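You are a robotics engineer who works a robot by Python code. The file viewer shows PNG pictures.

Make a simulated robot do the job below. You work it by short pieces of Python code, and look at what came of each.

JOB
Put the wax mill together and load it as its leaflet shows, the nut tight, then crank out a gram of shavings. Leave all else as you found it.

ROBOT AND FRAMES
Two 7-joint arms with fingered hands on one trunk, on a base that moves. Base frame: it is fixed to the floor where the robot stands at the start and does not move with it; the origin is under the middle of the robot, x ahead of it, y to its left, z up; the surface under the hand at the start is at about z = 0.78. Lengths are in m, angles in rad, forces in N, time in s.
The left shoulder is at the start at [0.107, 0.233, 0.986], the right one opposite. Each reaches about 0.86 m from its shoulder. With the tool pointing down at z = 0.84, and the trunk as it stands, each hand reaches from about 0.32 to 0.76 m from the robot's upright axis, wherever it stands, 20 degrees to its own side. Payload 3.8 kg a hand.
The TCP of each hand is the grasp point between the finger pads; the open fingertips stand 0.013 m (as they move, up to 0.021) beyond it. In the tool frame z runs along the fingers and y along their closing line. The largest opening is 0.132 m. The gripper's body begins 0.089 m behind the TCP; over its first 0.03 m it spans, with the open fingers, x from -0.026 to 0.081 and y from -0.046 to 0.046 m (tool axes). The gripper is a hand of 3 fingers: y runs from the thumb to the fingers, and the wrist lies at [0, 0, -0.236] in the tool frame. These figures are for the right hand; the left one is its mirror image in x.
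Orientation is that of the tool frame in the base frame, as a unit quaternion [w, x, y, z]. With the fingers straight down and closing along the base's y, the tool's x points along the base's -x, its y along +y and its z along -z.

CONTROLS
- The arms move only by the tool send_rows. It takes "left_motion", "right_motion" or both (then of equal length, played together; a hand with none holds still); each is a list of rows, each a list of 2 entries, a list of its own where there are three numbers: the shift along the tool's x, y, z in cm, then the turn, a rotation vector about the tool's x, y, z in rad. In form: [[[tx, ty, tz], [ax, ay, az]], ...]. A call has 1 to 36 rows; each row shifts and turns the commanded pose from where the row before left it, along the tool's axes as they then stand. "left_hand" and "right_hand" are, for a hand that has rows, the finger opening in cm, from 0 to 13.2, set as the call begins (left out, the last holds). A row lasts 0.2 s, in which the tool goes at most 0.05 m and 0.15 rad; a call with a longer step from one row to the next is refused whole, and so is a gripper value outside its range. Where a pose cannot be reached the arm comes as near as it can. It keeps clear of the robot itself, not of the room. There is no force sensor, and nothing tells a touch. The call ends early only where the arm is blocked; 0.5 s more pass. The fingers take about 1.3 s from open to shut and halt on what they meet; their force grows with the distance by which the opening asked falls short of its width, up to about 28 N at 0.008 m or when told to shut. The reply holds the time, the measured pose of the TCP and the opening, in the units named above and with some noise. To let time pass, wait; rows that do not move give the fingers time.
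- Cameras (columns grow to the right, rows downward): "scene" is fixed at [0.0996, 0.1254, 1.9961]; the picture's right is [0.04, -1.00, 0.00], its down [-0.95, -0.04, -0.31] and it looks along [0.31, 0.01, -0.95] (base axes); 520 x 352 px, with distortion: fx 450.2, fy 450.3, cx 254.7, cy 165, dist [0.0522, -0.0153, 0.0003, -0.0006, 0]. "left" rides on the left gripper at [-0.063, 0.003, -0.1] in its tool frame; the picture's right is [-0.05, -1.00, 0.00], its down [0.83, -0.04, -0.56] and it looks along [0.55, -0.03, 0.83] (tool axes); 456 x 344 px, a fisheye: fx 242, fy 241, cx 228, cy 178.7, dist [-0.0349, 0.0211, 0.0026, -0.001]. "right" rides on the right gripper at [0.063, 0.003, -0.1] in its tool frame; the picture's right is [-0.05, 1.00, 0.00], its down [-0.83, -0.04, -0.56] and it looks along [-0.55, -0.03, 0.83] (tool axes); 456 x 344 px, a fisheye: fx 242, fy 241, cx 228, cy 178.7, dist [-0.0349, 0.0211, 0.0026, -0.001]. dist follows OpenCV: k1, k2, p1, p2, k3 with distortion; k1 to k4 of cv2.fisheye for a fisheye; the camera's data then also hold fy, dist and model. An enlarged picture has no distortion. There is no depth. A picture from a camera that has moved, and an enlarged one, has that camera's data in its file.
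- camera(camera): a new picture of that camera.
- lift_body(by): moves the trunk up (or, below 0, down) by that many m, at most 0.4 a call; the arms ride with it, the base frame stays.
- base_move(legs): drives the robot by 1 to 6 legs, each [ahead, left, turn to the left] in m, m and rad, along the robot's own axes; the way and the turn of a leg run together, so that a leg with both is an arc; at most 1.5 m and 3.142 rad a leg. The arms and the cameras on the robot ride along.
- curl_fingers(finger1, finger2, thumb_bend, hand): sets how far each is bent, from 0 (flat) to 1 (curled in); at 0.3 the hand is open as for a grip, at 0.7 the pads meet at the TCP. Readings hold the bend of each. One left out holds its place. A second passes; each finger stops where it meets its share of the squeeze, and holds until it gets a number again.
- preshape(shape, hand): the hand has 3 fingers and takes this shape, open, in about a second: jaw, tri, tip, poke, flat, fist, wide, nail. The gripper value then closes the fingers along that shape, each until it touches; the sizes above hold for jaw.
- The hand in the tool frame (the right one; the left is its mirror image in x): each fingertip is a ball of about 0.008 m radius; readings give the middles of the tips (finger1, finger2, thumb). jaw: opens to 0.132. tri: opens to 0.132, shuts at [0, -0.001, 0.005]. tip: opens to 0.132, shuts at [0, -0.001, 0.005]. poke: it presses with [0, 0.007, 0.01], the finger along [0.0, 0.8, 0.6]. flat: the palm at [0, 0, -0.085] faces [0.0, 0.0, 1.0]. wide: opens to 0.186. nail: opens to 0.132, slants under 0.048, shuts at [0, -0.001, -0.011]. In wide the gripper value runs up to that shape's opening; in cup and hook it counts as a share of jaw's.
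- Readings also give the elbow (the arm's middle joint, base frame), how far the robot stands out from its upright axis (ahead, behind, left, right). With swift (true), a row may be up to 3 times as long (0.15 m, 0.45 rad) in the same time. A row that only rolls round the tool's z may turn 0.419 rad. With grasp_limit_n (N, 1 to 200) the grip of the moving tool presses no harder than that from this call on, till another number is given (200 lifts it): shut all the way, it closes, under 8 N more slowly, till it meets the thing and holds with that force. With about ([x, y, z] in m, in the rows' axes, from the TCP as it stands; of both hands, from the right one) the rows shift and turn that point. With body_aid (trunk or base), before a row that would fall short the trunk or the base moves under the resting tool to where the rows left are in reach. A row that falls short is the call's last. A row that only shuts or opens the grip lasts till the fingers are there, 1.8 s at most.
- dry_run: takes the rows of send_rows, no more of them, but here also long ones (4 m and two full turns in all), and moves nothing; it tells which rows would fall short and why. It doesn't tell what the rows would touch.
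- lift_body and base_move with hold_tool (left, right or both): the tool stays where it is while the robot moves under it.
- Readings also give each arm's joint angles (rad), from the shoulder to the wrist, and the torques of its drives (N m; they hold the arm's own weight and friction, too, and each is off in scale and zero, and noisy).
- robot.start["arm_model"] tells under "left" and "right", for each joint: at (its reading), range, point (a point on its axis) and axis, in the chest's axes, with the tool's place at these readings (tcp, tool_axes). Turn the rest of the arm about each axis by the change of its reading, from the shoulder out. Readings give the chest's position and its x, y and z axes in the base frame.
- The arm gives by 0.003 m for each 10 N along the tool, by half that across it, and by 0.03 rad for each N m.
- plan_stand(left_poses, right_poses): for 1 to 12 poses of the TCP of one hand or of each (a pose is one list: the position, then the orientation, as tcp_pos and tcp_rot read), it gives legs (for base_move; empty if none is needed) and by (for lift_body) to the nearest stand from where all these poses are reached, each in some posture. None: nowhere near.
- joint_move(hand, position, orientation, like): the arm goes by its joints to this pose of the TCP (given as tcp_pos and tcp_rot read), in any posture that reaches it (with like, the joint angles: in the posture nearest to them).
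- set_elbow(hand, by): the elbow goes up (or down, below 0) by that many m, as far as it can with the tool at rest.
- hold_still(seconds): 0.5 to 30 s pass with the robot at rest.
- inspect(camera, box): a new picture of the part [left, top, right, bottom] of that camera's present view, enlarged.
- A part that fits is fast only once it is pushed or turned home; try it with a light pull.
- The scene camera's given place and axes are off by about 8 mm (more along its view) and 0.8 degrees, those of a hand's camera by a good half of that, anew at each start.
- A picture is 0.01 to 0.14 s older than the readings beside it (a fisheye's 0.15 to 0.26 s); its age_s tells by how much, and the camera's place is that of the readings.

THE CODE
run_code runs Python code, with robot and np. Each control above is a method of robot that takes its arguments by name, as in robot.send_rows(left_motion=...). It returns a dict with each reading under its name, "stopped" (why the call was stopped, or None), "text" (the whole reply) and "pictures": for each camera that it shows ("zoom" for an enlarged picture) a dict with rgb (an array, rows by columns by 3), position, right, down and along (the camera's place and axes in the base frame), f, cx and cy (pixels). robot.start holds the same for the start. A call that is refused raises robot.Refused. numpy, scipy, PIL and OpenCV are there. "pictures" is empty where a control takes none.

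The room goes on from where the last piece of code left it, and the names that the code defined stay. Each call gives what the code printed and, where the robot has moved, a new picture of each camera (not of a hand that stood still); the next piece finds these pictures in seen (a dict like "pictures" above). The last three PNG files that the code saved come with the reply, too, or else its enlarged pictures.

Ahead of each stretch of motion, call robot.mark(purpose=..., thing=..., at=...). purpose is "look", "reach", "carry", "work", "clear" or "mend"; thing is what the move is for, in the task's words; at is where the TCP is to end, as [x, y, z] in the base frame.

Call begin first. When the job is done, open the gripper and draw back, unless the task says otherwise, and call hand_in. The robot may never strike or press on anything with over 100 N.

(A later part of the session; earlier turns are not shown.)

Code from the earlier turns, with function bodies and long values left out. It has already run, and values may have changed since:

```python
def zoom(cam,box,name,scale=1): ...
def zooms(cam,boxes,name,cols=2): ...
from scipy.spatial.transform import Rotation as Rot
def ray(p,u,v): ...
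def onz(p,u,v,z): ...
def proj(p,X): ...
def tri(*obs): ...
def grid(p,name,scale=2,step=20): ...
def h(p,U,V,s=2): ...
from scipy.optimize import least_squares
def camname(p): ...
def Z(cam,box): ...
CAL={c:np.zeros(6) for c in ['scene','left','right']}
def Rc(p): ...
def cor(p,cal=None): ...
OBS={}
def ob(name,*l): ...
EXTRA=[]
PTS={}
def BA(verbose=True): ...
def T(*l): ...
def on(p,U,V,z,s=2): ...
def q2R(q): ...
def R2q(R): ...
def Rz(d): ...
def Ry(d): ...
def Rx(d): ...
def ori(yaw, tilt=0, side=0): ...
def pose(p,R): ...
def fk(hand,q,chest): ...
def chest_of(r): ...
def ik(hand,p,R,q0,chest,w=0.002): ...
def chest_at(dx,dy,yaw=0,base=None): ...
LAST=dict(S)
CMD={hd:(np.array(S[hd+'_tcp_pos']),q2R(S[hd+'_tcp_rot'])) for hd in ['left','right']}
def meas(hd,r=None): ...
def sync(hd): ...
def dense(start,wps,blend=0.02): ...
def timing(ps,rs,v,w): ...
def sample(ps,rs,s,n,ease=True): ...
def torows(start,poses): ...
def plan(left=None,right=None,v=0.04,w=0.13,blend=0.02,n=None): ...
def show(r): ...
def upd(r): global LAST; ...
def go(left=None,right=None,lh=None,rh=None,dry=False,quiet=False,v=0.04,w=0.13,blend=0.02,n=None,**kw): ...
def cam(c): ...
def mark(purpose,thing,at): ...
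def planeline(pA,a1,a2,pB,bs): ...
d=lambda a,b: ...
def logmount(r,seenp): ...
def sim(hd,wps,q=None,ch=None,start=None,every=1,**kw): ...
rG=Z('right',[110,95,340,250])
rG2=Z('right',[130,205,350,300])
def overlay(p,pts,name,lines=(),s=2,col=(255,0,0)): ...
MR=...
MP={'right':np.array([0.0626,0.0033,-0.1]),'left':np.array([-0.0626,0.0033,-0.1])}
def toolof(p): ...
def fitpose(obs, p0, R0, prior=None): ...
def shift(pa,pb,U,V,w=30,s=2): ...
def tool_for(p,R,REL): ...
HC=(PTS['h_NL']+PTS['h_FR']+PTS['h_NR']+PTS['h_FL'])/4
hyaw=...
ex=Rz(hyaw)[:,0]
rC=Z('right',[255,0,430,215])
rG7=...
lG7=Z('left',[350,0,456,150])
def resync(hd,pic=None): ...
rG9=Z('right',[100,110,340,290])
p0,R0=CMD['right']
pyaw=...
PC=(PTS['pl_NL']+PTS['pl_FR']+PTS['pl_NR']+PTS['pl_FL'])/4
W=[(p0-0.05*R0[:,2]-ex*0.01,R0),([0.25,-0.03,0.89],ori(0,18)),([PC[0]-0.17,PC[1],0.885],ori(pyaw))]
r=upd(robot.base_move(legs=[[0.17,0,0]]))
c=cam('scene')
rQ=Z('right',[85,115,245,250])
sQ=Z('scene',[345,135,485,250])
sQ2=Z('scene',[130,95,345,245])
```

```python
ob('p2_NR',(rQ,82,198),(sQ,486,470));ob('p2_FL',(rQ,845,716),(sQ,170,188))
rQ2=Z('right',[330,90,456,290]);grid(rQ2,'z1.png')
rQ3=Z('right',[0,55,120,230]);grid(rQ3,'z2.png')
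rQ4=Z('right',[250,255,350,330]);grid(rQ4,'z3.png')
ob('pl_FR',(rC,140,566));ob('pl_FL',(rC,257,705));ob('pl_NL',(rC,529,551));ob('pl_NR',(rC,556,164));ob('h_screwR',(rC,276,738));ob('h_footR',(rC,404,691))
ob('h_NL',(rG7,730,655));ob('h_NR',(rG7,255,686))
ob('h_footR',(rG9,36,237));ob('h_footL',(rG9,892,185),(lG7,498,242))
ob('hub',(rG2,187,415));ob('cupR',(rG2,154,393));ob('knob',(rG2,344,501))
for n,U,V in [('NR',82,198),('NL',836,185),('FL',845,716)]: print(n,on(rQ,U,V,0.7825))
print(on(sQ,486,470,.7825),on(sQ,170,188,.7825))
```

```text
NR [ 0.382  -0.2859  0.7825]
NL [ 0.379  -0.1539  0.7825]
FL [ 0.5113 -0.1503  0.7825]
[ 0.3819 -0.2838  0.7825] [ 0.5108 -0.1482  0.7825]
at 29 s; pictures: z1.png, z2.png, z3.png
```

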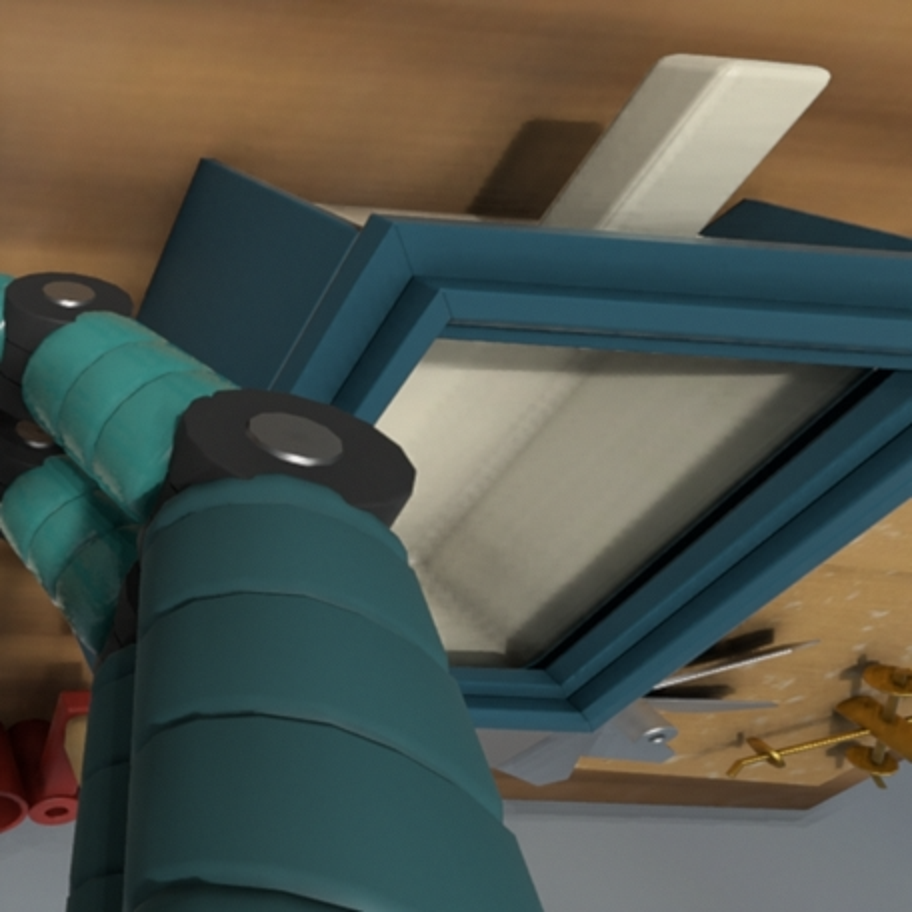

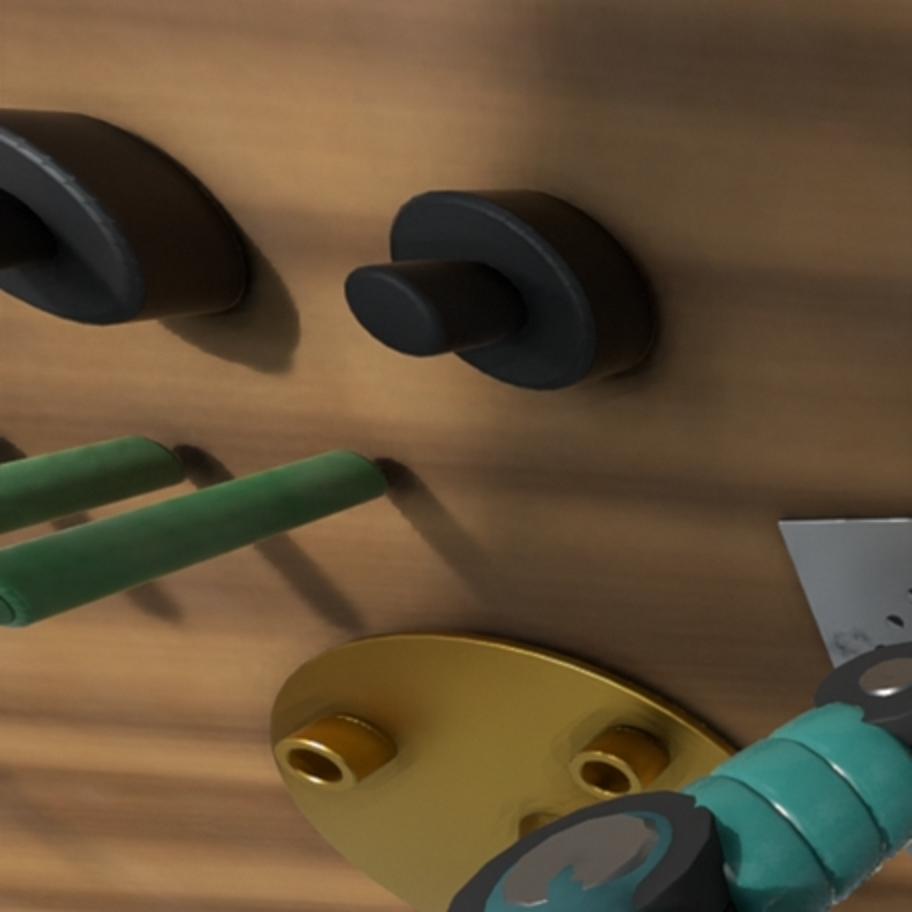

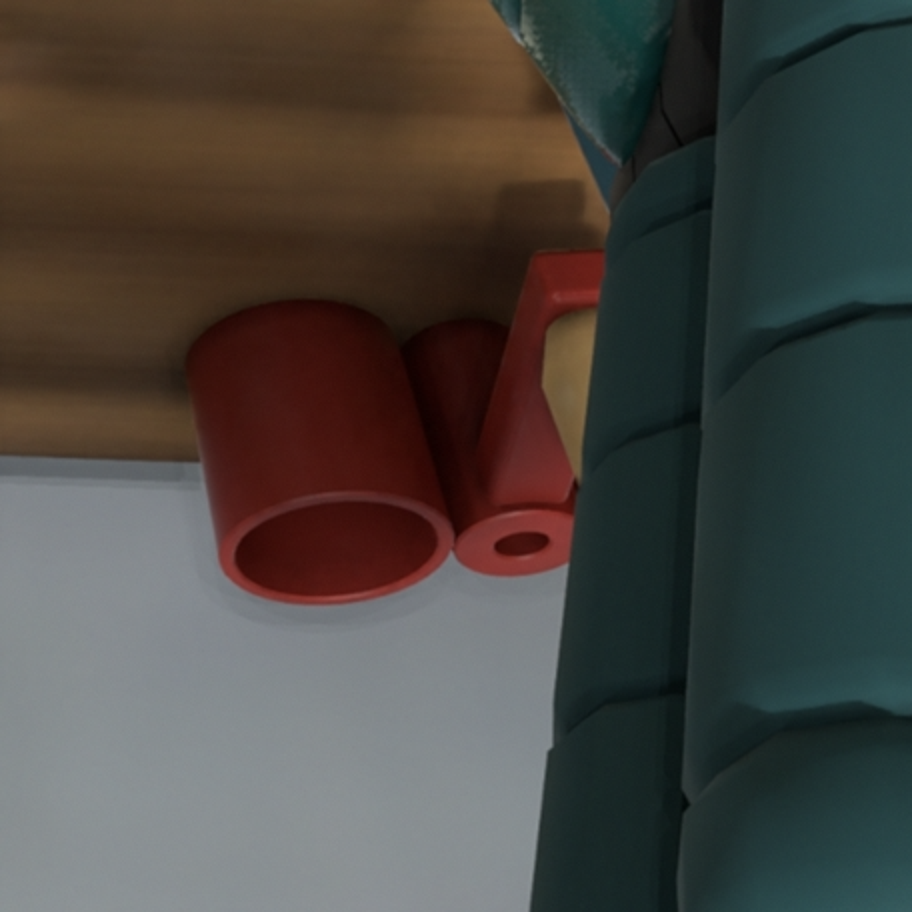

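```python
ob('h_footR',(rQ2,202,158));ob('h_NR',(rQ2,391,220));ob('h_footL',(rQ2,745,200));ob('rim_FL',(rQ2,586,731))
ob('w1',(rQ3,393,310));ob('p2_NR',(rQ3,779,521));ob('sock1',(rQ3,604,775))
ob('hub',(rQ4,521,543));ob('cupR',(rQ4,337,547))
TIPOBS=[(rG,718,360,[0.012,0.038,0.005]),(rG,702,509,[-0.012,0.038,0.005]),(rG,157,462,[0,-0.039,0.004])]
def BA(verbose=True):
    names=[n for n in OBS if len(OBS[n])>=2];cams=['scene','left','right']
    st={};rows=[]
    for i,n in enumerate(names):
        for p,u,v in OBS[n]:
            key=(p['cam'],)+tuple(np.round(p['position'],4))
            k=st.setdefault(key,len(st));R=Rc(p);o,d=ray(p,u,v)
            rows.append((i,cams.index(p['cam']),k,o,R,R.T@d))
    I=np.array([r[0] for r in rows]);C=np.array([r[1] for r in rows]);K=np.array([r[2] for r in rows]);O=np.array([r[3] for r in rows]);RR=np.array([r[4] for r in rows]);DD=np.array([r[5] for r in rows])
    ns=len(st);sg=np.array([[1e-6]*6 if k[0]=='scene' else [4e-4]*3+[1.5e-3]*3 for k in st])
    X0=[tri(*[(cor(p),u,v) for p,u,v in OBS[n]])[0] for n in names]
    x0=np.concatenate([CAL[c] for c in cams]+[np.zeros(6*ns)]+X0);m=18+6*ns
    TR=[(p['cam'],Rc(p).T@ray(p,*h(p,U,V)[1:])[1],MR[p['cam']].T@(np.array(t)-MP[p['cam']])) for p,U,V,t in TIPOBS]
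    def res(x):
        cal=x[:18].reshape(3,6);so=x[18:m].reshape(ns,6);P=x[m:].reshape(-1,3)
        c=cal[C]+so[K]*sg[K]*1000
        o=O+np.einsum('nij,nj->ni',RR,c[:,:3]);d=np.einsum('nij,nj->ni',RR,Rot.from_rotvec(c[:,3:]).apply(DD))
        w=P[I]-o;e=w-d*np.sum(w*d,1)[:,None]
        s=np.where(C==0,0.0005,0.0002+0.001*np.linalg.norm(w,axis=1))
        r=[(e/s[:,None]).ravel(),cal[0]/np.array([.005,.005,.01,.009,.009,.009]),(cal[1:]/np.array([.003,.003,.005,.005,.005,.005])).ravel(),so.ravel()*1000]
        for cn,dd,t in TR:
            cc=cal[cams.index(cn)];d_=Rot.from_rotvec(cc[3:]).apply(dd);w_=t-cc[:3];r.append((w_-d_*(w_@d_))/0.0007)
        PP=dict(zip(names,P))
        for f in EXTRA: r.append(np.atleast_1d(f(PP,None)))
        return np.concatenate(r)
    s=least_squares(res,x0,loss='soft_l1',f_scale=1.5,x_scale=0.001)
    for i,c in enumerate(cams): CAL[c]=s.x[6*i:6*i+6]
    for i,n in enumerate(names):
        PTS[n]=s.x[m+3*i:m+3+3*i]
        if verbose: print(n,PTS[n],tri(*[(cor(p),u,v) for p,u,v in OBS[n]])[1])
    if verbose:
        for k,j in st.items():
            if k[0]!='scene': print(k[0],np.array(k[1:]),(s.x[18+6*j:24+6*j]*sg[j]*1e6).round(1))
    print(CAL,s.cost)
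EXTRA.append(lambda P,c:np.array([P[n][2]-P['pl_FL'][2] for n in ['p2_NR','p2_FL']])/0.0003)
EXTRA.append(lambda P,c:np.array([P['h_FL'][2]-P['h_NL'][2],P['h_screwL'][2]-P['h_screwR'][2],P['h_footL'][2]-P['h_footR'][2],P['cupL'][2]-P['cupR'][2]])/0.0003)
BA()
```

```text
pl_FL [ 0.4281 -0.0918  0.7835] [0.0008, 0.0008, 0.0027, 0.0013, 0.0007, 0.0013]
pl_FR [ 0.4362 -0.2232  0.7838] [0.0007, 0.0004, 0.0014, 0.0005, 0.0008, 0.0007]
pl_NR [ 0.3048 -0.2313  0.7836] [0.001, 0.0003, 0.0004, 0.0008]
pl_NL [ 0.2967 -0.1002  0.7833] [0.0002, 0.001, 0.0013, 0.0015, 0.0008, 0.0015]
h_screwR [ 0.4289 -0.0495  0.7868] [0.0004, 0.0007, 0.002, 0.0006, 0.0009, 0.0017]
h_NL [0.3549 0.1377 0.8494] [0.0002, 0.0003, 0.0003, 0.0005, 0.0004]
h_NR [ 0.3445 -0.0319  0.8492] [0.0002, 0.0003, 0.0002, 0.001, 0.0007, 0.0008]
h_FR [ 0.5139 -0.0422  0.8494] [0.0008, 0.001, 0.0025, 0.0012, 0.0011]
h_inNL [0.3773 0.1115 0.8486] [0.0003, 0.0005, 0.0004, 0.0007]
h_inNR [ 0.3711 -0.009   0.8464] [0.0001, 0.0002, 0.0001]
h_footR [ 0.3489 -0.0322  0.7823] [0.0013, 0.0005, 0.0014, 0.0001, 0.0023, 0.0015, 0.0006]
w1 [ 0.3245 -0.3143  0.8236] [0.0012, 0.0009, 0.0004, 0.0008, 0.0006, 0.0008]
w2 [ 0.3117 -0.402   0.8233] [0.0013, 0.0005, 0.0001, 0.0019]
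pin [ 0.5036 -0.4004  0.8034] [0.0001, 0.0001]
sock1 [ 0.4599 -0.3541  0.8012] [0.0001, 0.0001, 0.0001]
shaft_top [ 0.3659 -0.1614  0.842 ] [0.0004, 0.0005, 0.0003, 0.0006]
h_screwL [0.4407 0.1451 0.7868] [0.0001, 0.0003, 0.0004]
h_footL [0.3594 0.1374 0.7821] [0.0007, 0.0007, 0.0003, 0.0012, 0.0007]
h_FL [0.5242 0.1273 0.8495] [0.0002, 0.0006, 0.0008]
h_inFL [0.4984 0.1046 0.8495] [0.0001, 0.0005, 0.0004]
h_inFR [ 0.4908 -0.0162  0.851 ] [0.0002, 0.0002, 0.0002]
rim_FL [0.5135 0.1173 0.8569] [0.0006, 0.0004, 0.001, 0.0013]
rim_NL [0.3647 0.1267 0.8568] [0.0004, 0.0004]
rim_FR [ 0.5047 -0.0313  0.8561] [0.0004, 0.0006, 0.0003]
hub [ 0.6474 -0.0151  0.8219] [0.0002, 0.001, 0.0005, 0.0008]
knob [ 0.5732 -0.0213  0.8624] [0.0002, 0.0007, 0.0002, 0.0007]
cupL [0.6439 0.0221 0.8215] [0.0002, 0.0002]
cupR [ 0.6496 -0.052   0.8215] [0.0006, 0.0006, 0.0005, 0.0008]
armR [ 0.5656 -0.0283  0.8196] [0.0007, 0.0007]
armL [ 0.5648 -0.014   0.8184] [0.0008, 0.0008]
hnd_far [ 0.5384 -0.293   0.8269] [0.0008, 0.0005, 0.0006]
nut [0.3384 0.3747 0.7988] [0.0015, 0.0015]
wax1 [ 0.308  -0.4744  0.7977] [0.0005, 0.0005]
cand1 [ 0.3686 -0.3849  0.8713] [0.0008, 0.0008]
p2_NR [ 0.3823 -0.2832  0.7835] [0.0002, 0.0005, 0.0003]
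p2_FL [ 0.51   -0.1478  0.7835] [0.0001, 0.0001]
left [0.502  0.0215 1.0437] [-0.2  0.1 -0.4  0.3 -0.   0.8]
right [ 0.2784 -0.3355  1.01  ] [-0.4  0.1  0.3  0.3 -2.3  0.4]
right [ 0.3479 -0.3752  0.9821] [ 0.  -0.1  0.3 -0.8 -1.5 -0.3]
right [ 0.3957 -0.3341  0.9758] [ 0.   0.1 -0.7 -0.3  2.5 -0.1]
left [0.4423 0.3339 1.0615] [ 0.5 -0.   0.3 -0.6  1.   0.2]
right [0.0532 0.0714 0.8979] [-0.   0.1 -0.2 -0.5 -0.2 -0.2]
right [ 0.2999 -0.1596  0.9845] [ 0.1 -0.3 -0.3  1.8  0.8  0.2]
right [0.2274 0.0583 0.8847] [ 0.5  0.   0.4 -0.2  1.3 -0.1]
left [0.2227 0.333  1.0597] [-0.2 -0.1  0.   0.2 -0.5 -1. ]
right [ 0.5181 -0.3984  0.926 ] [ 0.1 -0.1  0.1  0.4  0.6 -0.2]
{'scene': array([ 0.0069, -0.003 , -0.0021,  0.0014, -0.0055,  0.0072]), 'left': array([ 0.0036,  0.0006, -0.0001, -0.0009,  0.0066,  0.0001]), 'right': array([ 0.0039, -0.0015,  0.0079,  0.0029,  0.0121, -0.003 ])} 92.50540746195611
at 29 s; pictures: none, as the robot has not moved
```

```python
cs=[on(rQ,U,V,0.7835) for U,V in [(82,198),(836,185),(845,716)]];print(cs)
PC=(PTS['p2_NR']+PTS['p2_FL'])/2;pyaw=np.degrees(np.arctan2(*(PTS['p2_FL']-PTS['p2_NR'])[[1,0]]))-45;print(PC,pyaw,on(rQ,440,712,0.842))
resync('right');resync('left')
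Rp=ori(pyaw);gp=np.array([PC[0],PC[1],0.823])-0.0035*Rp[:,1]
mark('reach','grater plate',gp)
W=[(gp+[-0.004,0,0.048],Rp),(gp+[0,0,0.012],Rp)]
sim('right',W)
r=go(None,W,rh=3.2,v=0.03,blend=0.012)
rA=Z('right',[140,90,310,260]);grid(rA,'z1.png')
print(toolof(rA)[0],r['right_fingertips'])
```

```text
[array([ 0.3832, -0.2836,  0.7835]), array([ 0.3794, -0.1522,  0.7835]), array([ 0.5113, -0.1479,  0.7835])]
[ 0.4462 -0.2155  0.7835] 1.6784877983067261 [ 0.4478 -0.2166  0.842 ]
   [ 0.376 -0.17   0.882] 0.0 [ 1.96  1.27 -1.33  2.14  1.72 -1.5  -0.31] elb [ 0.27 -0.45  1.14] wr [ 0.38 -0.17  1.12] shelf 0.12
   [ 0.402 -0.189  0.878] 0.0 [ 1.94  1.29 -1.34  2.06  1.71 -1.49 -0.42] elb [ 0.27 -0.46  1.13] wr [ 0.4  -0.19  1.11] shelf 0.095
   [ 0.429 -0.209  0.873] 0.0 [ 1.92  1.3  -1.34  1.96  1.7  -1.49 -0.52] elb [ 0.26 -0.46  1.13] wr [ 0.43 -0.21  1.11] shelf 0.072
   [ 0.445 -0.219  0.848] 0.0 [ 1.88  1.29 -1.37  1.9   1.66 -1.45 -0.57] elb [ 0.27 -0.46  1.12] wr [ 0.44 -0.22  1.08] shelf 0.077
   [ 0.446 -0.219  0.835] 0.0 [ 1.86  1.28 -1.38  1.89  1.64 -1.42 -0.57] elb [ 0.27 -0.46  1.11] wr [ 0.45 -0.22  1.07] shelf 0.088
left pos [0.3271 0.3297 0.9589] err mm [-0.6 -0.2 -2.4] rot err deg [0.19 0.04 0.04] grip 0.1316 q [ 2.    1.85 -1.27  2.23 -1.21  1.6  -0.72] elb [0.11 0.53 1.18]
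right pos [ 0.4458 -0.2201  0.8341] err mm [-0.5 -1.1 -0.9] rot err deg [ 0.    0.   -0.19] grip 0.0319 q [ 1.84  1.27 -1.37  1.89  1.63 -1.42 -0.57] elb [ 0.27 -0.46  1.11]
t 30.7 stopped None
[ 0.4466 -0.2211  0.835 ] [[0.012, 0.0236, 0.0051], [-0.0124, 0.0236, 0.0045], [0.0002, -0.0243, 0.0038]]
at 31 s; pictures: scene, right, z1.png
```

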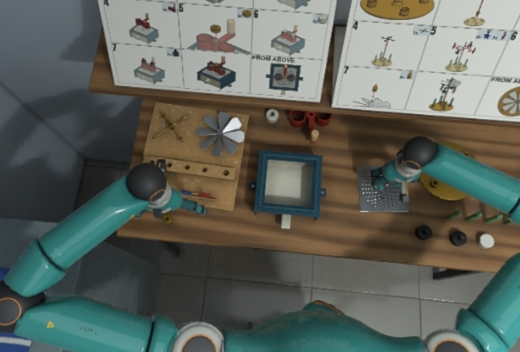

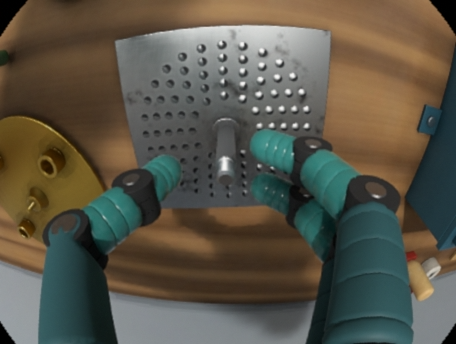

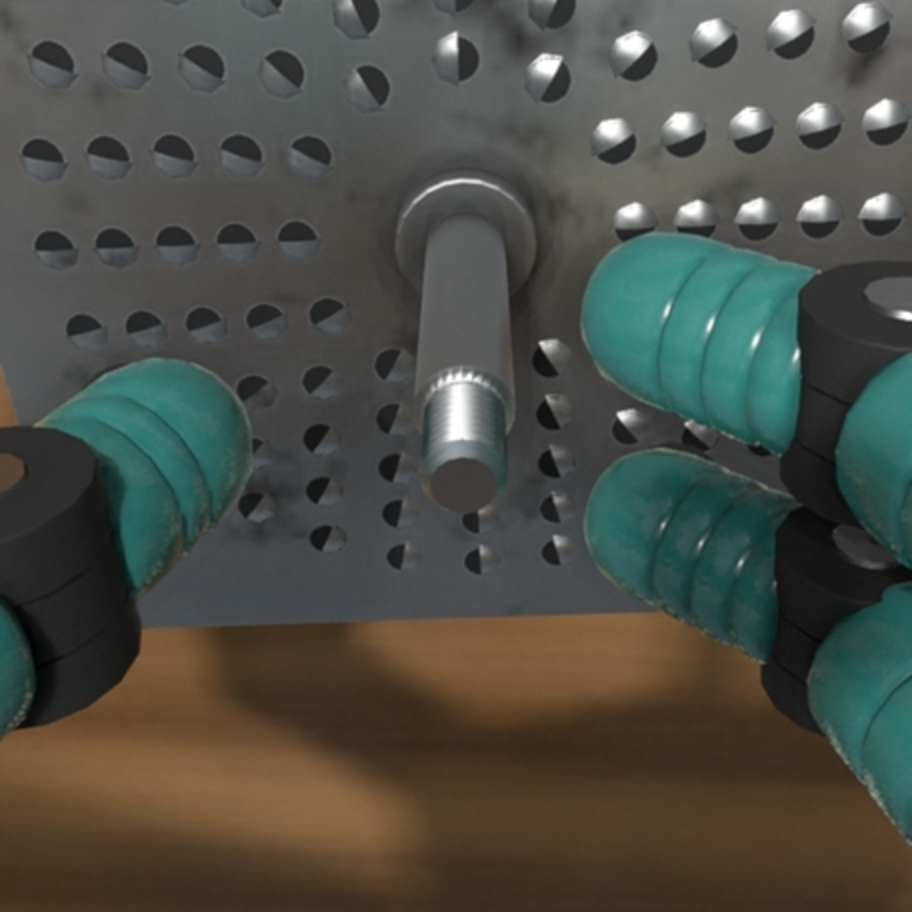

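```python
rA2=Z('right',[100,10,345,220]);grid(rA2,'z1.png')
pt,Rt=toolof(rA)
for nm,X in [('top',on(rA,464,484,0.842)),('collar',on(rA,467,234,0.7865)),('shoulder',on(rA,465,412,0.829))]: print(nm,X,Rt.T@(X-pt))
print(T((rA,464,484),(rQ,440,712)))
```

```text
top [ 0.4447 -0.2167  0.842 ] [ 0.0017  0.0044 -0.007 ]
collar [ 0.4437 -0.2163  0.7865] [0.0028 0.0049 0.0485]
shoulder [ 0.445  -0.2166  0.829 ] [0.0015 0.0045 0.006 ]
(array([ 0.4442, -0.2161,  0.8443]), [0.0011, 0.0011])
at 31 s; pictures: z1.png
```

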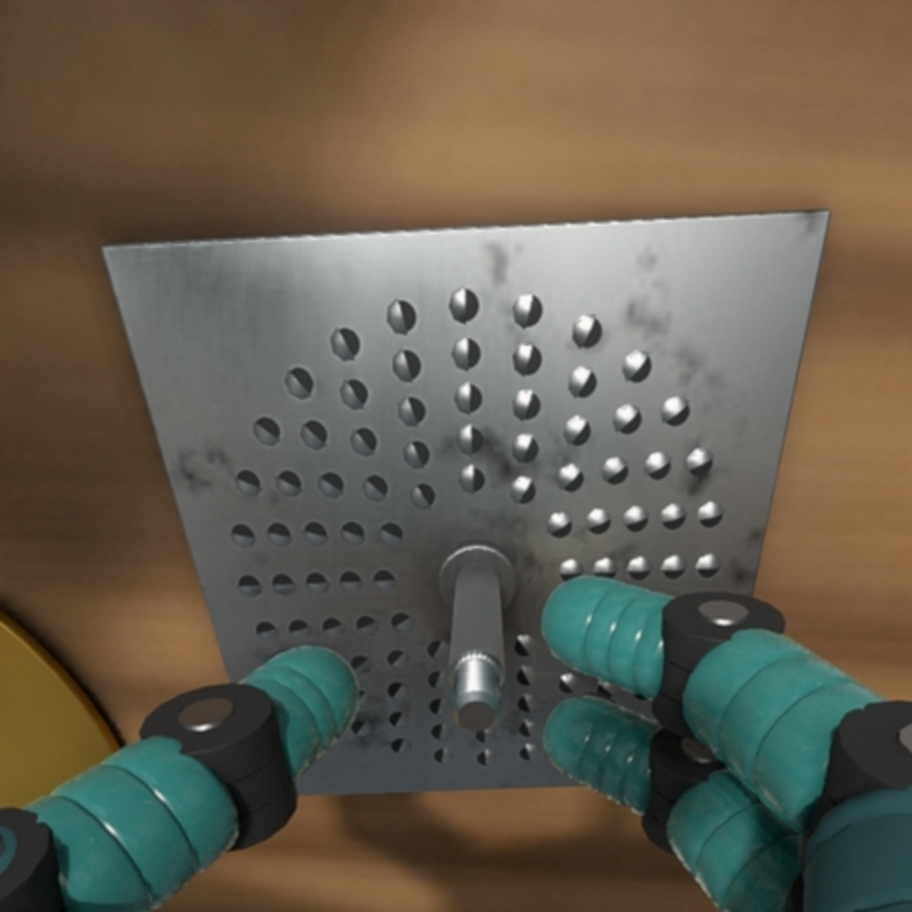

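```python
gp2=gp+0.0012*Rp[:,0]+0.001*Rp[:,1]
r=go(None,[(gp2,Rp)],quiet=True,n=2)
r=go(None,[(gp2,Rp)],rh=0,grasp_limit_n=14);print(r['right_fingertips'],r['right_bend'])
mark('carry','grater plate',[HC[0],HC[1],0.892])
r=go(None,[(gp2+[0,0,0.02],Rp)],v=0.008);print(r['right_fingertips'],r['right_joint torques'])
rA3=Z('right',[100,10,345,220]);grid(rA3,'z1.png')
sA3=Z('scene',[345,150,425,225]);grid(sA3,'z2.png')
```

```text
left pos [0.3272 0.3295 0.9594] err mm [-0.5 -0.4 -1.9] rot err deg [ 0.19 -0.08  0.04] grip 0.1316 q [ 2.    1.85 -1.27  2.23 -1.21  1.6  -0.72] elb [0.11 0.53 1.18]
right pos [ 0.4455 -0.2183  0.8232] err mm [ 0.5 -0.3  0.2] rot err deg [ 0.11  0.   -0.19] grip 0.0 q [ 1.82  1.26 -1.38  1.89  1.61 -1.4  -0.56] elb [ 0.27 -0.46  1.11]
t 33.4 stopped None
[[0.0121, 0.0041, 0.0046], [-0.012, 0.0068, 0.0054], [0.0003, -0.0073, 0.0043]] [0.72, 0.71, 0.7]
left pos [0.3272 0.3296 0.9594] err mm [-0.5 -0.3 -1.9] rot err deg [ 0.19 -0.08  0.04] grip 0.1316 q [ 2.    1.85 -1.27  2.23 -1.21  1.6  -0.72] elb [0.11 0.53 1.18]
right pos [ 0.4463 -0.2167  0.8426] err mm [ 1.3  1.3 -0.4] rot err deg [ 0.11  0.   -0.19] grip 0.0 q [ 1.84  1.27 -1.35  1.9   1.64 -1.44 -0.56] elb [ 0.27 -0.45  1.11]
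t 34.4 stopped None
[[0.0116, 0.0014, 0.0036], [-0.0121, 0.0011, 0.0027], [-0.0001, -0.0029, 0.0022]] [12.52, 3.38, 6.69, -1.19, 0.04, -0.08, -0.04]
at 34 s; pictures: scene, right, z1.png, z2.png
```

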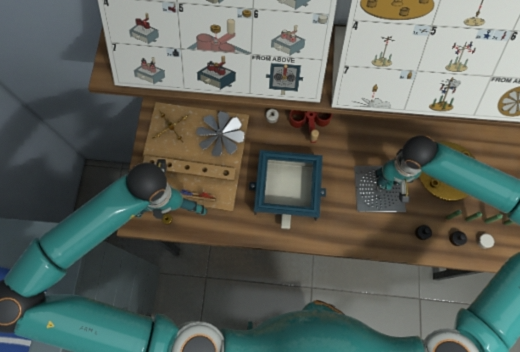

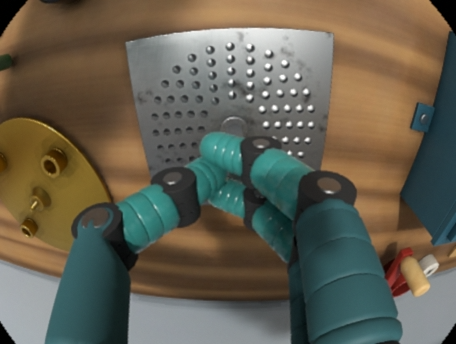

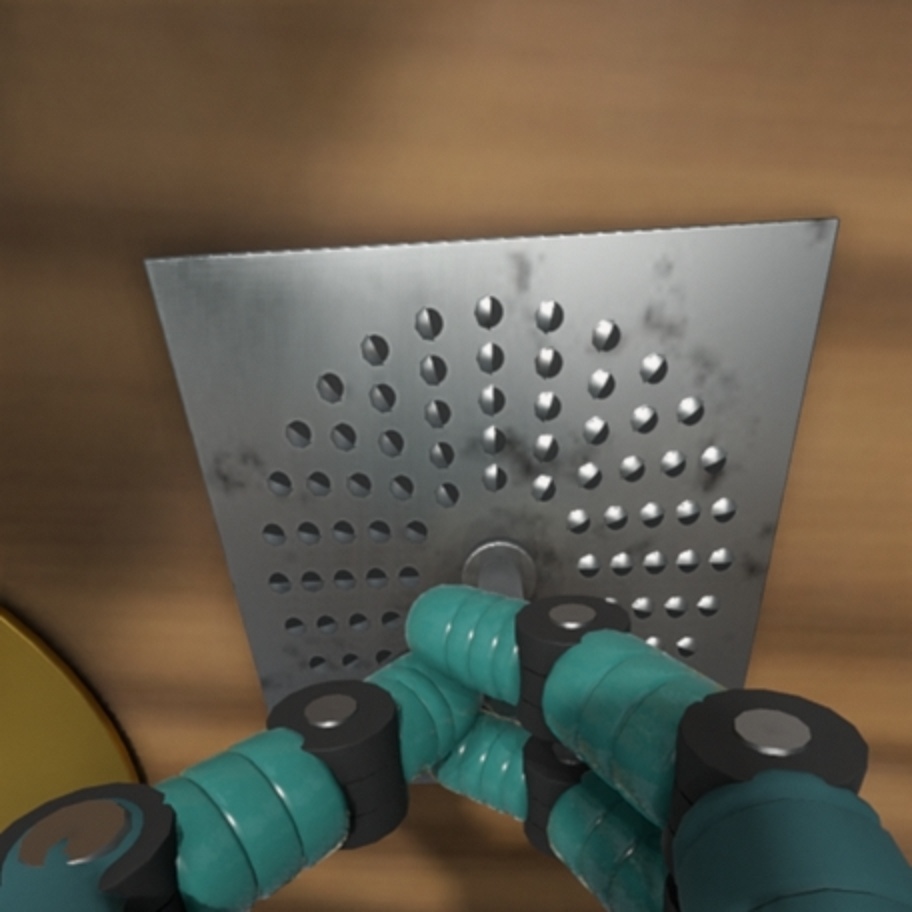

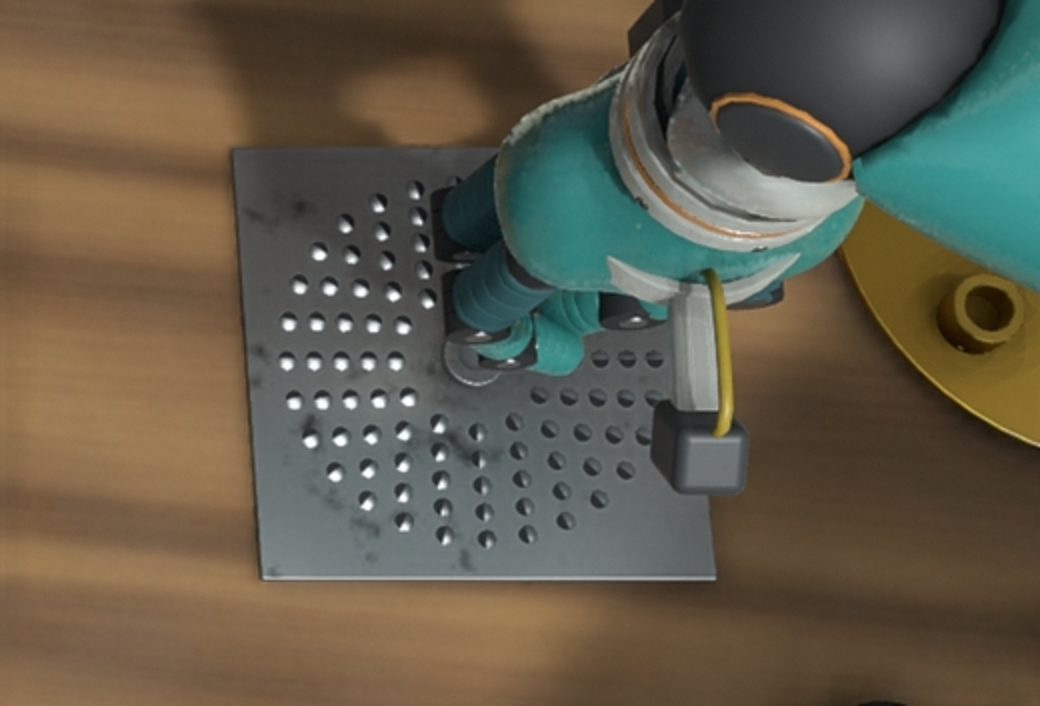

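```python
print([on(rA3,U,V,0.7835) for U,V in [(146,260),(838,218)]],[on(sA3,U,V,0.7835) for U,V in [(717,580),(262,580),(233,149)]])
print('before',[on(rA2,U,V,0.7835) for U,V in [(103,247),(830,210)]])
print('collar',on(rA3,498,570,0.7865),on(sA3,476,356,0.7865))
```

```text
[array([ 0.3812, -0.2768,  0.7835]), array([ 0.377 , -0.1438,  0.7835])] [array([ 0.3816, -0.2757,  0.7835]), array([ 0.3773, -0.1439,  0.7835]), array([ 0.5091, -0.1401,  0.7835])]
before [array([ 0.3809, -0.2827,  0.7835]), array([ 0.3777, -0.1528,  0.7835])]
collar [ 0.4446 -0.2088  0.7865] [ 0.446  -0.2087  0.7865]
at 34 s; pictures: none, as the robot has not moved
```

```python
PC=np.array([0.4453,-0.2083,0.7835]);pyaw=1.8;Rp=ori(pyaw)
gp=np.array([PC[0],PC[1],0.8225])+0.006*Rp[:,0]+0.0005*Rp[:,1]
resync('right',rA3)
mark('mend','grater plate',gp)
p0,R0=CMD['right']
r=go(None,[(p0+[0,0,0.002],R0)],rh=3.4,n=2,quiet=True,grasp_limit_n=200)
r=go(None,[(gp+[0,0,0.012],Rp),(gp,Rp)],v=0.01,blend=0.005)
rA4=Z('right',[140,90,310,260]);grid(rA4,'z1.png')
pt,Rt=toolof(rA4);print(pt,gp,r['right_fingertips'],r['right_bend'])
_=overlay(rA4,[pt+Rt@np.array(t) for t in [[-0.006,-0.0005,0.0045],[-0.006,-0.0005,-0.0195],[-0.006,-0.0005,0.036]]+r['right_fingertips']],'z1.png')
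```

```text
left pos [0.3272 0.3295 0.9594] err mm [-0.5 -0.4 -1.9] rot err deg [ 0.19 -0.08  0.04] grip 0.1316 q [ 2.    1.85 -1.27  2.23 -1.21  1.6  -0.72] elb [0.11 0.53 1.18]
right pos [ 0.4397 -0.2069  0.8188] err mm [ 0.4  1.1 -3.7] rot err deg [-0.11 -0.12  0.15] grip 0.0332 q [ 1.81  1.24 -1.37  1.91  1.59 -1.4  -0.52] elb [ 0.27 -0.45  1.1 ]
t 36.2 stopped None
[ 0.4399 -0.2069  0.8195] [ 0.4393 -0.208   0.8225] [[0.0112, 0.0254, 0.0053], [-0.0121, 0.0255, 0.005], [-0.0002, -0.0261, 0.0037]] [0.6, 0.6, 0.6]
at 36 s; pictures: scene, right, z1.png
```

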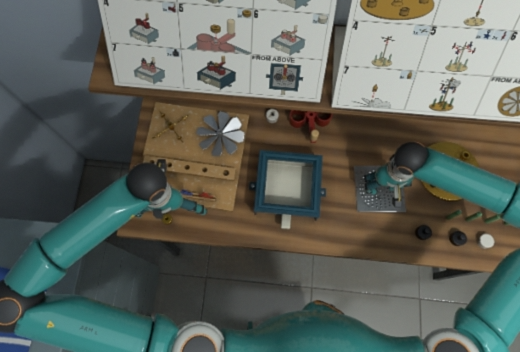

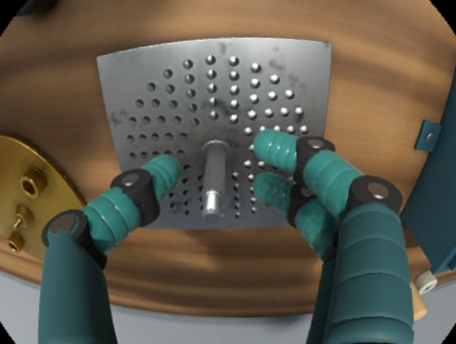

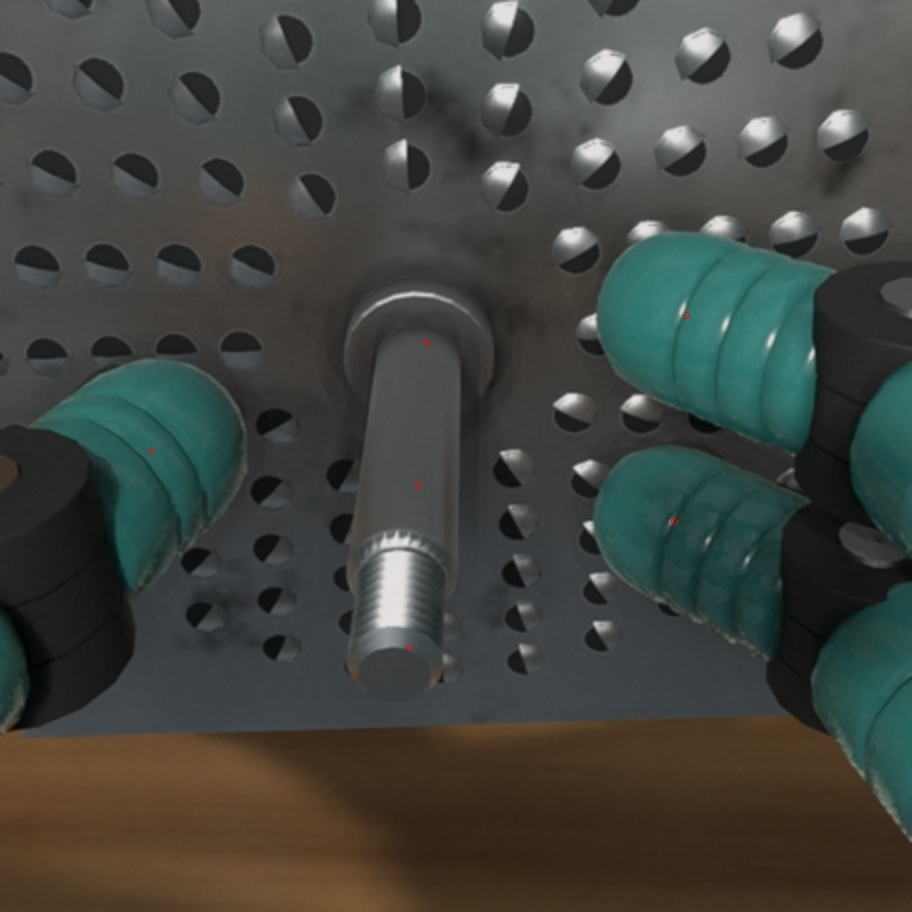

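```python
r=upd(robot.curl_fingers(hand='right',finger2=0.76,thumb_bend=0.76));print(r['right_fingertips'],r['right_bend'],r['right_grip_width'])
rA5=Z('right',[140,90,310,260]);grid(rA5,'z1.png')
ft=np.array(r['right_fingertips']);print('tip distance',np.linalg.norm(ft[1]-ft[2]))
if np.linalg.norm(ft[1]-ft[2])>0.021:
    mark('carry','grater plate',[HC[0]-0.006,HC[1],0.888])
    p0,R0=CMD['right']
    r=go(None,[(p0+[0,0,0.02],R0)],v=0.008);print(r['right_fingertips'],r['right_joint torques'])
    rA6=Z('right',[80,10,345,240]);grid(rA6,'z2.png')
    sA6=Z('scene',[345,150,425,225]);grid(sA6,'z3.png')
```

```text
[[0.0112, 0.0254, 0.0053], [-0.0122, 0.0162, 0.0035], [-0.0005, -0.0001, 0.0012]] [0.6, 0.66, 0.72] 0.013
tip distance 0.020195791640834484
at 37 s; pictures: scene, right, z1.png
```

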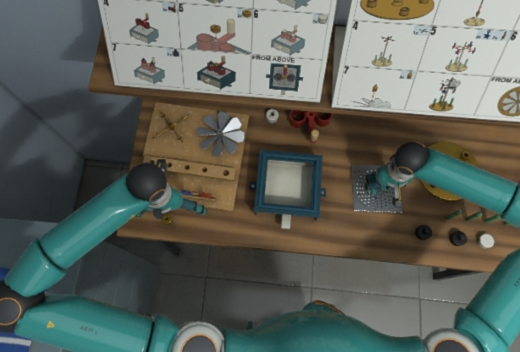

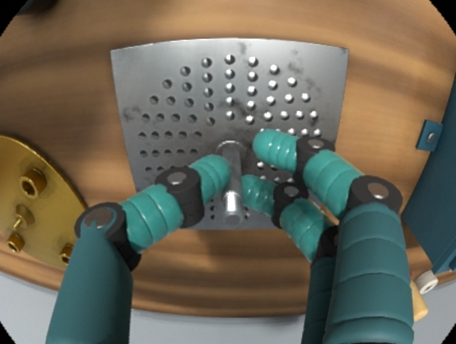

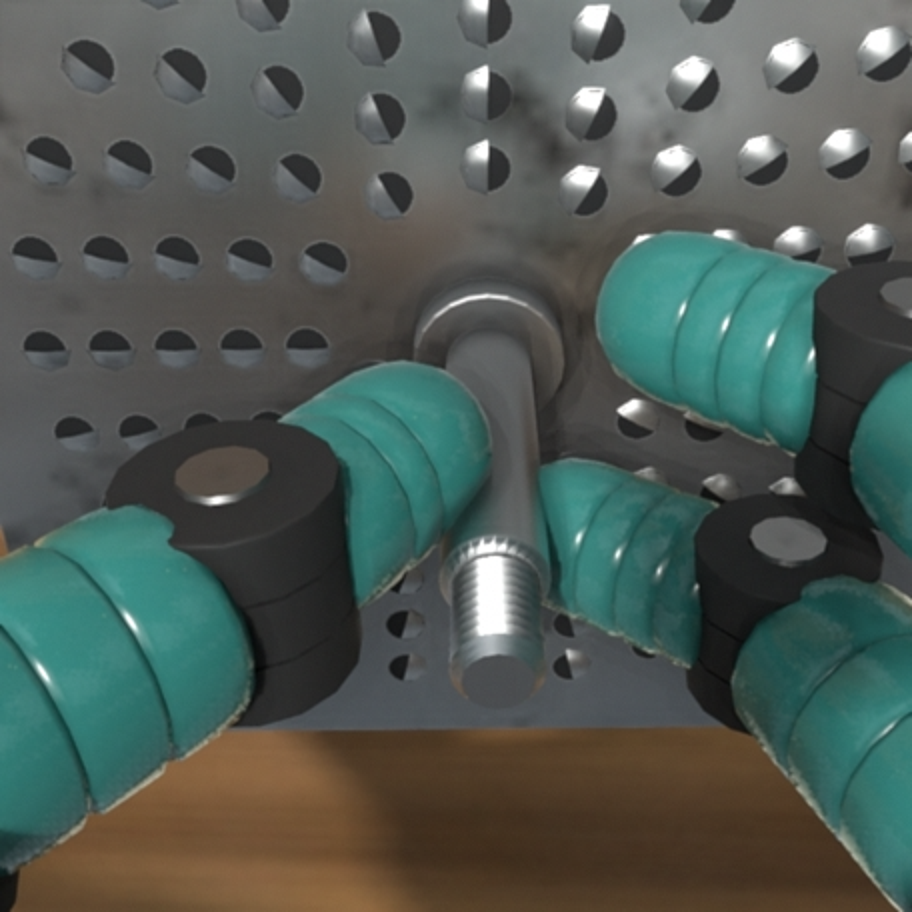

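```python
mark('carry','grater plate',[HC[0]-0.006,HC[1],0.888])
p0,R0=CMD['right']
r=go(None,[(p0+[0,0,0.02],R0)],v=0.008);print(r['right_fingertips'],r['right_joint torques'],r['right_bend'])
rA6=Z('right',[80,10,365,240]);grid(rA6,'z2.png')
sA6=Z('scene',[340,150,420,225]);grid(sA6,'z3.png')
```

```text
left pos [0.3272 0.3296 0.9594] err mm [-0.5 -0.3 -1.9] rot err deg [ 0.19 -0.08  0.04] grip 0.1316 q [ 2.    1.85 -1.27  2.23 -1.21  1.6  -0.72] elb [0.11 0.53 1.18]
right pos [ 0.4411 -0.2065  0.8393] err mm [ 1.8  1.5 -3.2] rot err deg [-0.11 -0.12  0.15] grip 0.0097 q [ 1.83  1.26 -1.34  1.92  1.63 -1.44 -0.53] elb [ 0.27 -0.46  1.11]
t 38.4 stopped None
[[0.0112, 0.0254, 0.0053], [-0.0122, 0.0199, 0.0045], [0.001, 0.0034, -0.0012]] [12.99, 4.07, 7.32, -1.09, 0.09, -0.13, -0.05] [0.6, 0.63, 0.74]
at 38 s; pictures: scene, right, z2.png, z3.png
```

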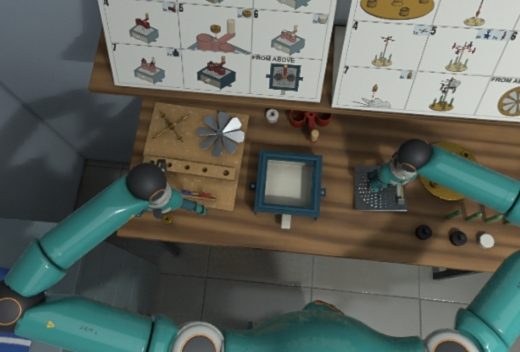

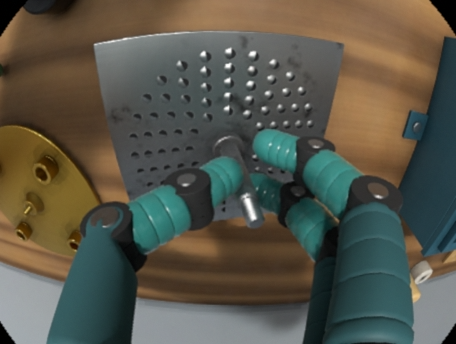

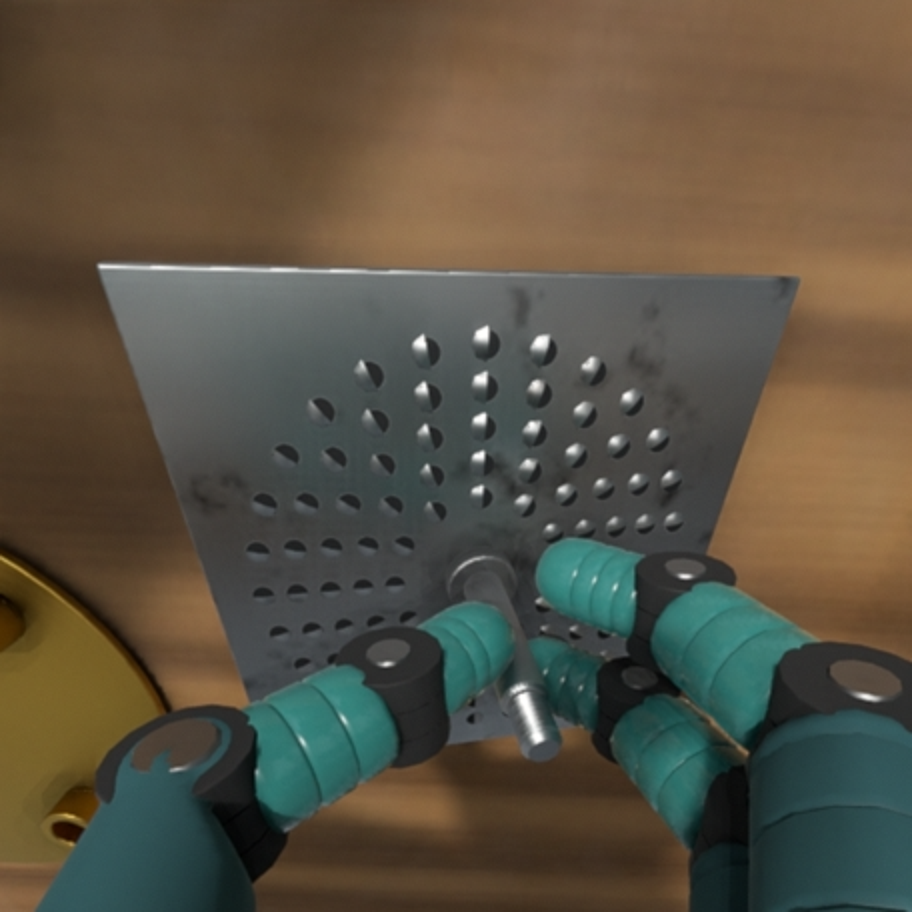

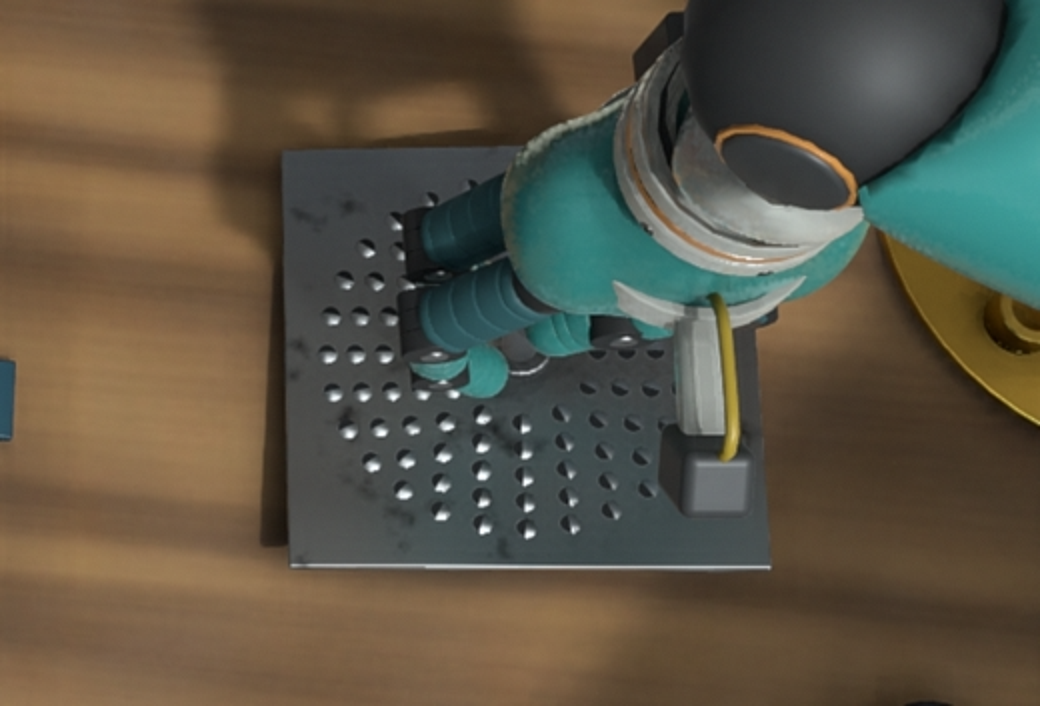

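```python
b=0.066
obs=[(rA6,98,265,[-b,-b,0],None),(rA6,799,279,[-b,b,0],None),(sA6,282,151,[b,b,0],None),(sA6,290,567,[-b,b,0],None),(sA6,771,568,[-b,-b,0],None),(rA6,541,747,[0,0,0.0585],None),(rA6,482,580,[0,0,0.003],None),(sA6,520,146,[b,b,0],[b,-b,0]),(rA6,480,740,[b,b,0],[b,-b,0])]
pP,RP,res=fitpose(obs,np.array([0.445,-0.208,0.80]),Rz(0))
print(pP,Rot.from_matrix(RP).as_euler('ZYX',degrees=True),res)
print([ (pP+RP@[sx*b,sy*b,-0.002]) for sx in (1,-1) for sy in (1,-1)])
pt,Rt=toolof(rA6);RELP=(Rt.T@(pP-pt),Rt.T@RP);print(RELP[0],pt)
```

```text
[ 0.442  -0.2023  0.806 ] [ -2.1588   6.3363 -11.3059] [-0.4 -0.2  0.1 -0.6  0.2  0.1  0.8  0.3  0.2  0.3 -0.   0.1  0.2 -0.3  0.2 -0.4  0.4 -0.4  0.2 -0.2  0.1 -0.6  0.8]
[array([ 0.5083, -0.1405,  0.7839]), array([ 0.5063, -0.2699,  0.8096]), array([ 0.3772, -0.1355,  0.7985]), array([ 0.3752, -0.265 ,  0.8242])]
[-0.002   0.0051  0.0356] [ 0.4402 -0.2076  0.8416]
at 38 s; pictures: none, as the robot has not moved
```

```python
resync('right',rA6)
W=[tool_for([0.438,-0.198,0.84],Rz(-3),RELP),tool_for([0.428,-0.16,0.872],Rz(hyaw),RELP)]
sim('right',W,v=0.018,w=0.08)
r=go(None,W,v=0.018,w=0.08);print(r['right_fingertips'],r['right_bend'])
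rA7=Z('right',[80,10,365,240]);grid(rA7,'z2.png')
sA7=Z('scene',[325,150,415,230]);grid(sA7,'z3.png')
```

```text
[ 0.439 -0.208  0.847] 0.0 [ 1.83  1.29 -1.33  1.94  1.64 -1.42 -0.54] elb [ 0.27 -0.46  1.11] wr [ 0.43 -0.22  1.08] shelf 0.086
   [ 0.436 -0.209  0.857] 0.0 [ 1.82  1.35 -1.3   1.99  1.65 -1.36 -0.54] elb [ 0.25 -0.47  1.12] wr [ 0.42 -0.23  1.09] shelf 0.087
   [ 0.433 -0.209  0.867] 0.0 [ 1.8   1.41 -1.27  2.04  1.67 -1.3  -0.54] elb [ 0.24 -0.49  1.12] wr [ 0.41 -0.24  1.1 ] shelf 0.091
   [ 0.43  -0.201  0.881] 0.0 [ 1.81  1.44 -1.25  2.07  1.68 -1.27 -0.52] elb [ 0.23 -0.49  1.13] wr [ 0.4  -0.24  1.11] shelf 0.094
   [ 0.426 -0.189  0.891] 0.0 [ 1.84  1.42 -1.24  2.08  1.69 -1.29 -0.48] elb [ 0.24 -0.48  1.13] wr [ 0.4  -0.23  1.12] shelf 0.095
   [ 0.423 -0.177  0.901] 0.0 [ 1.87  1.39 -1.23  2.09  1.7  -1.32 -0.43] elb [ 0.24 -0.48  1.14] wr [ 0.39 -0.22  1.13] shelf 0.097
   [ 0.422 -0.172  0.905] 0.0 [ 1.88  1.38 -1.23  2.1   1.71 -1.33 -0.42] elb [ 0.24 -0.48  1.14] wr [ 0.39 -0.22  1.14] shelf 0.098
left pos [0.3273 0.3297 0.9593] err mm [-0.4 -0.2 -2. ] rot err deg [ 0.19 -0.08  0.04] grip 0.1316 q [ 2.    1.85 -1.27  2.23 -1.21  1.6  -0.72] elb [0.11 0.53 1.18]
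right pos [ 0.421  -0.1728  0.9046] err mm [-0.7 -1.1 -0.9] rot err deg [-0.35  0.18  0.  ] grip 0.0085 q [ 1.88  1.38 -1.24  2.09  1.7  -1.32 -0.42] elb [ 0.25 -0.47  1.14]
t 40.1 stopped None
[[0.0112, 0.0254, 0.0053], [-0.0117, 0.0212, 0.0054], [0.0002, 0.0053, -0.0019]] [0.6, 0.62, 0.75]
at 40 s; pictures: scene, right, z2.png, z3.png
```

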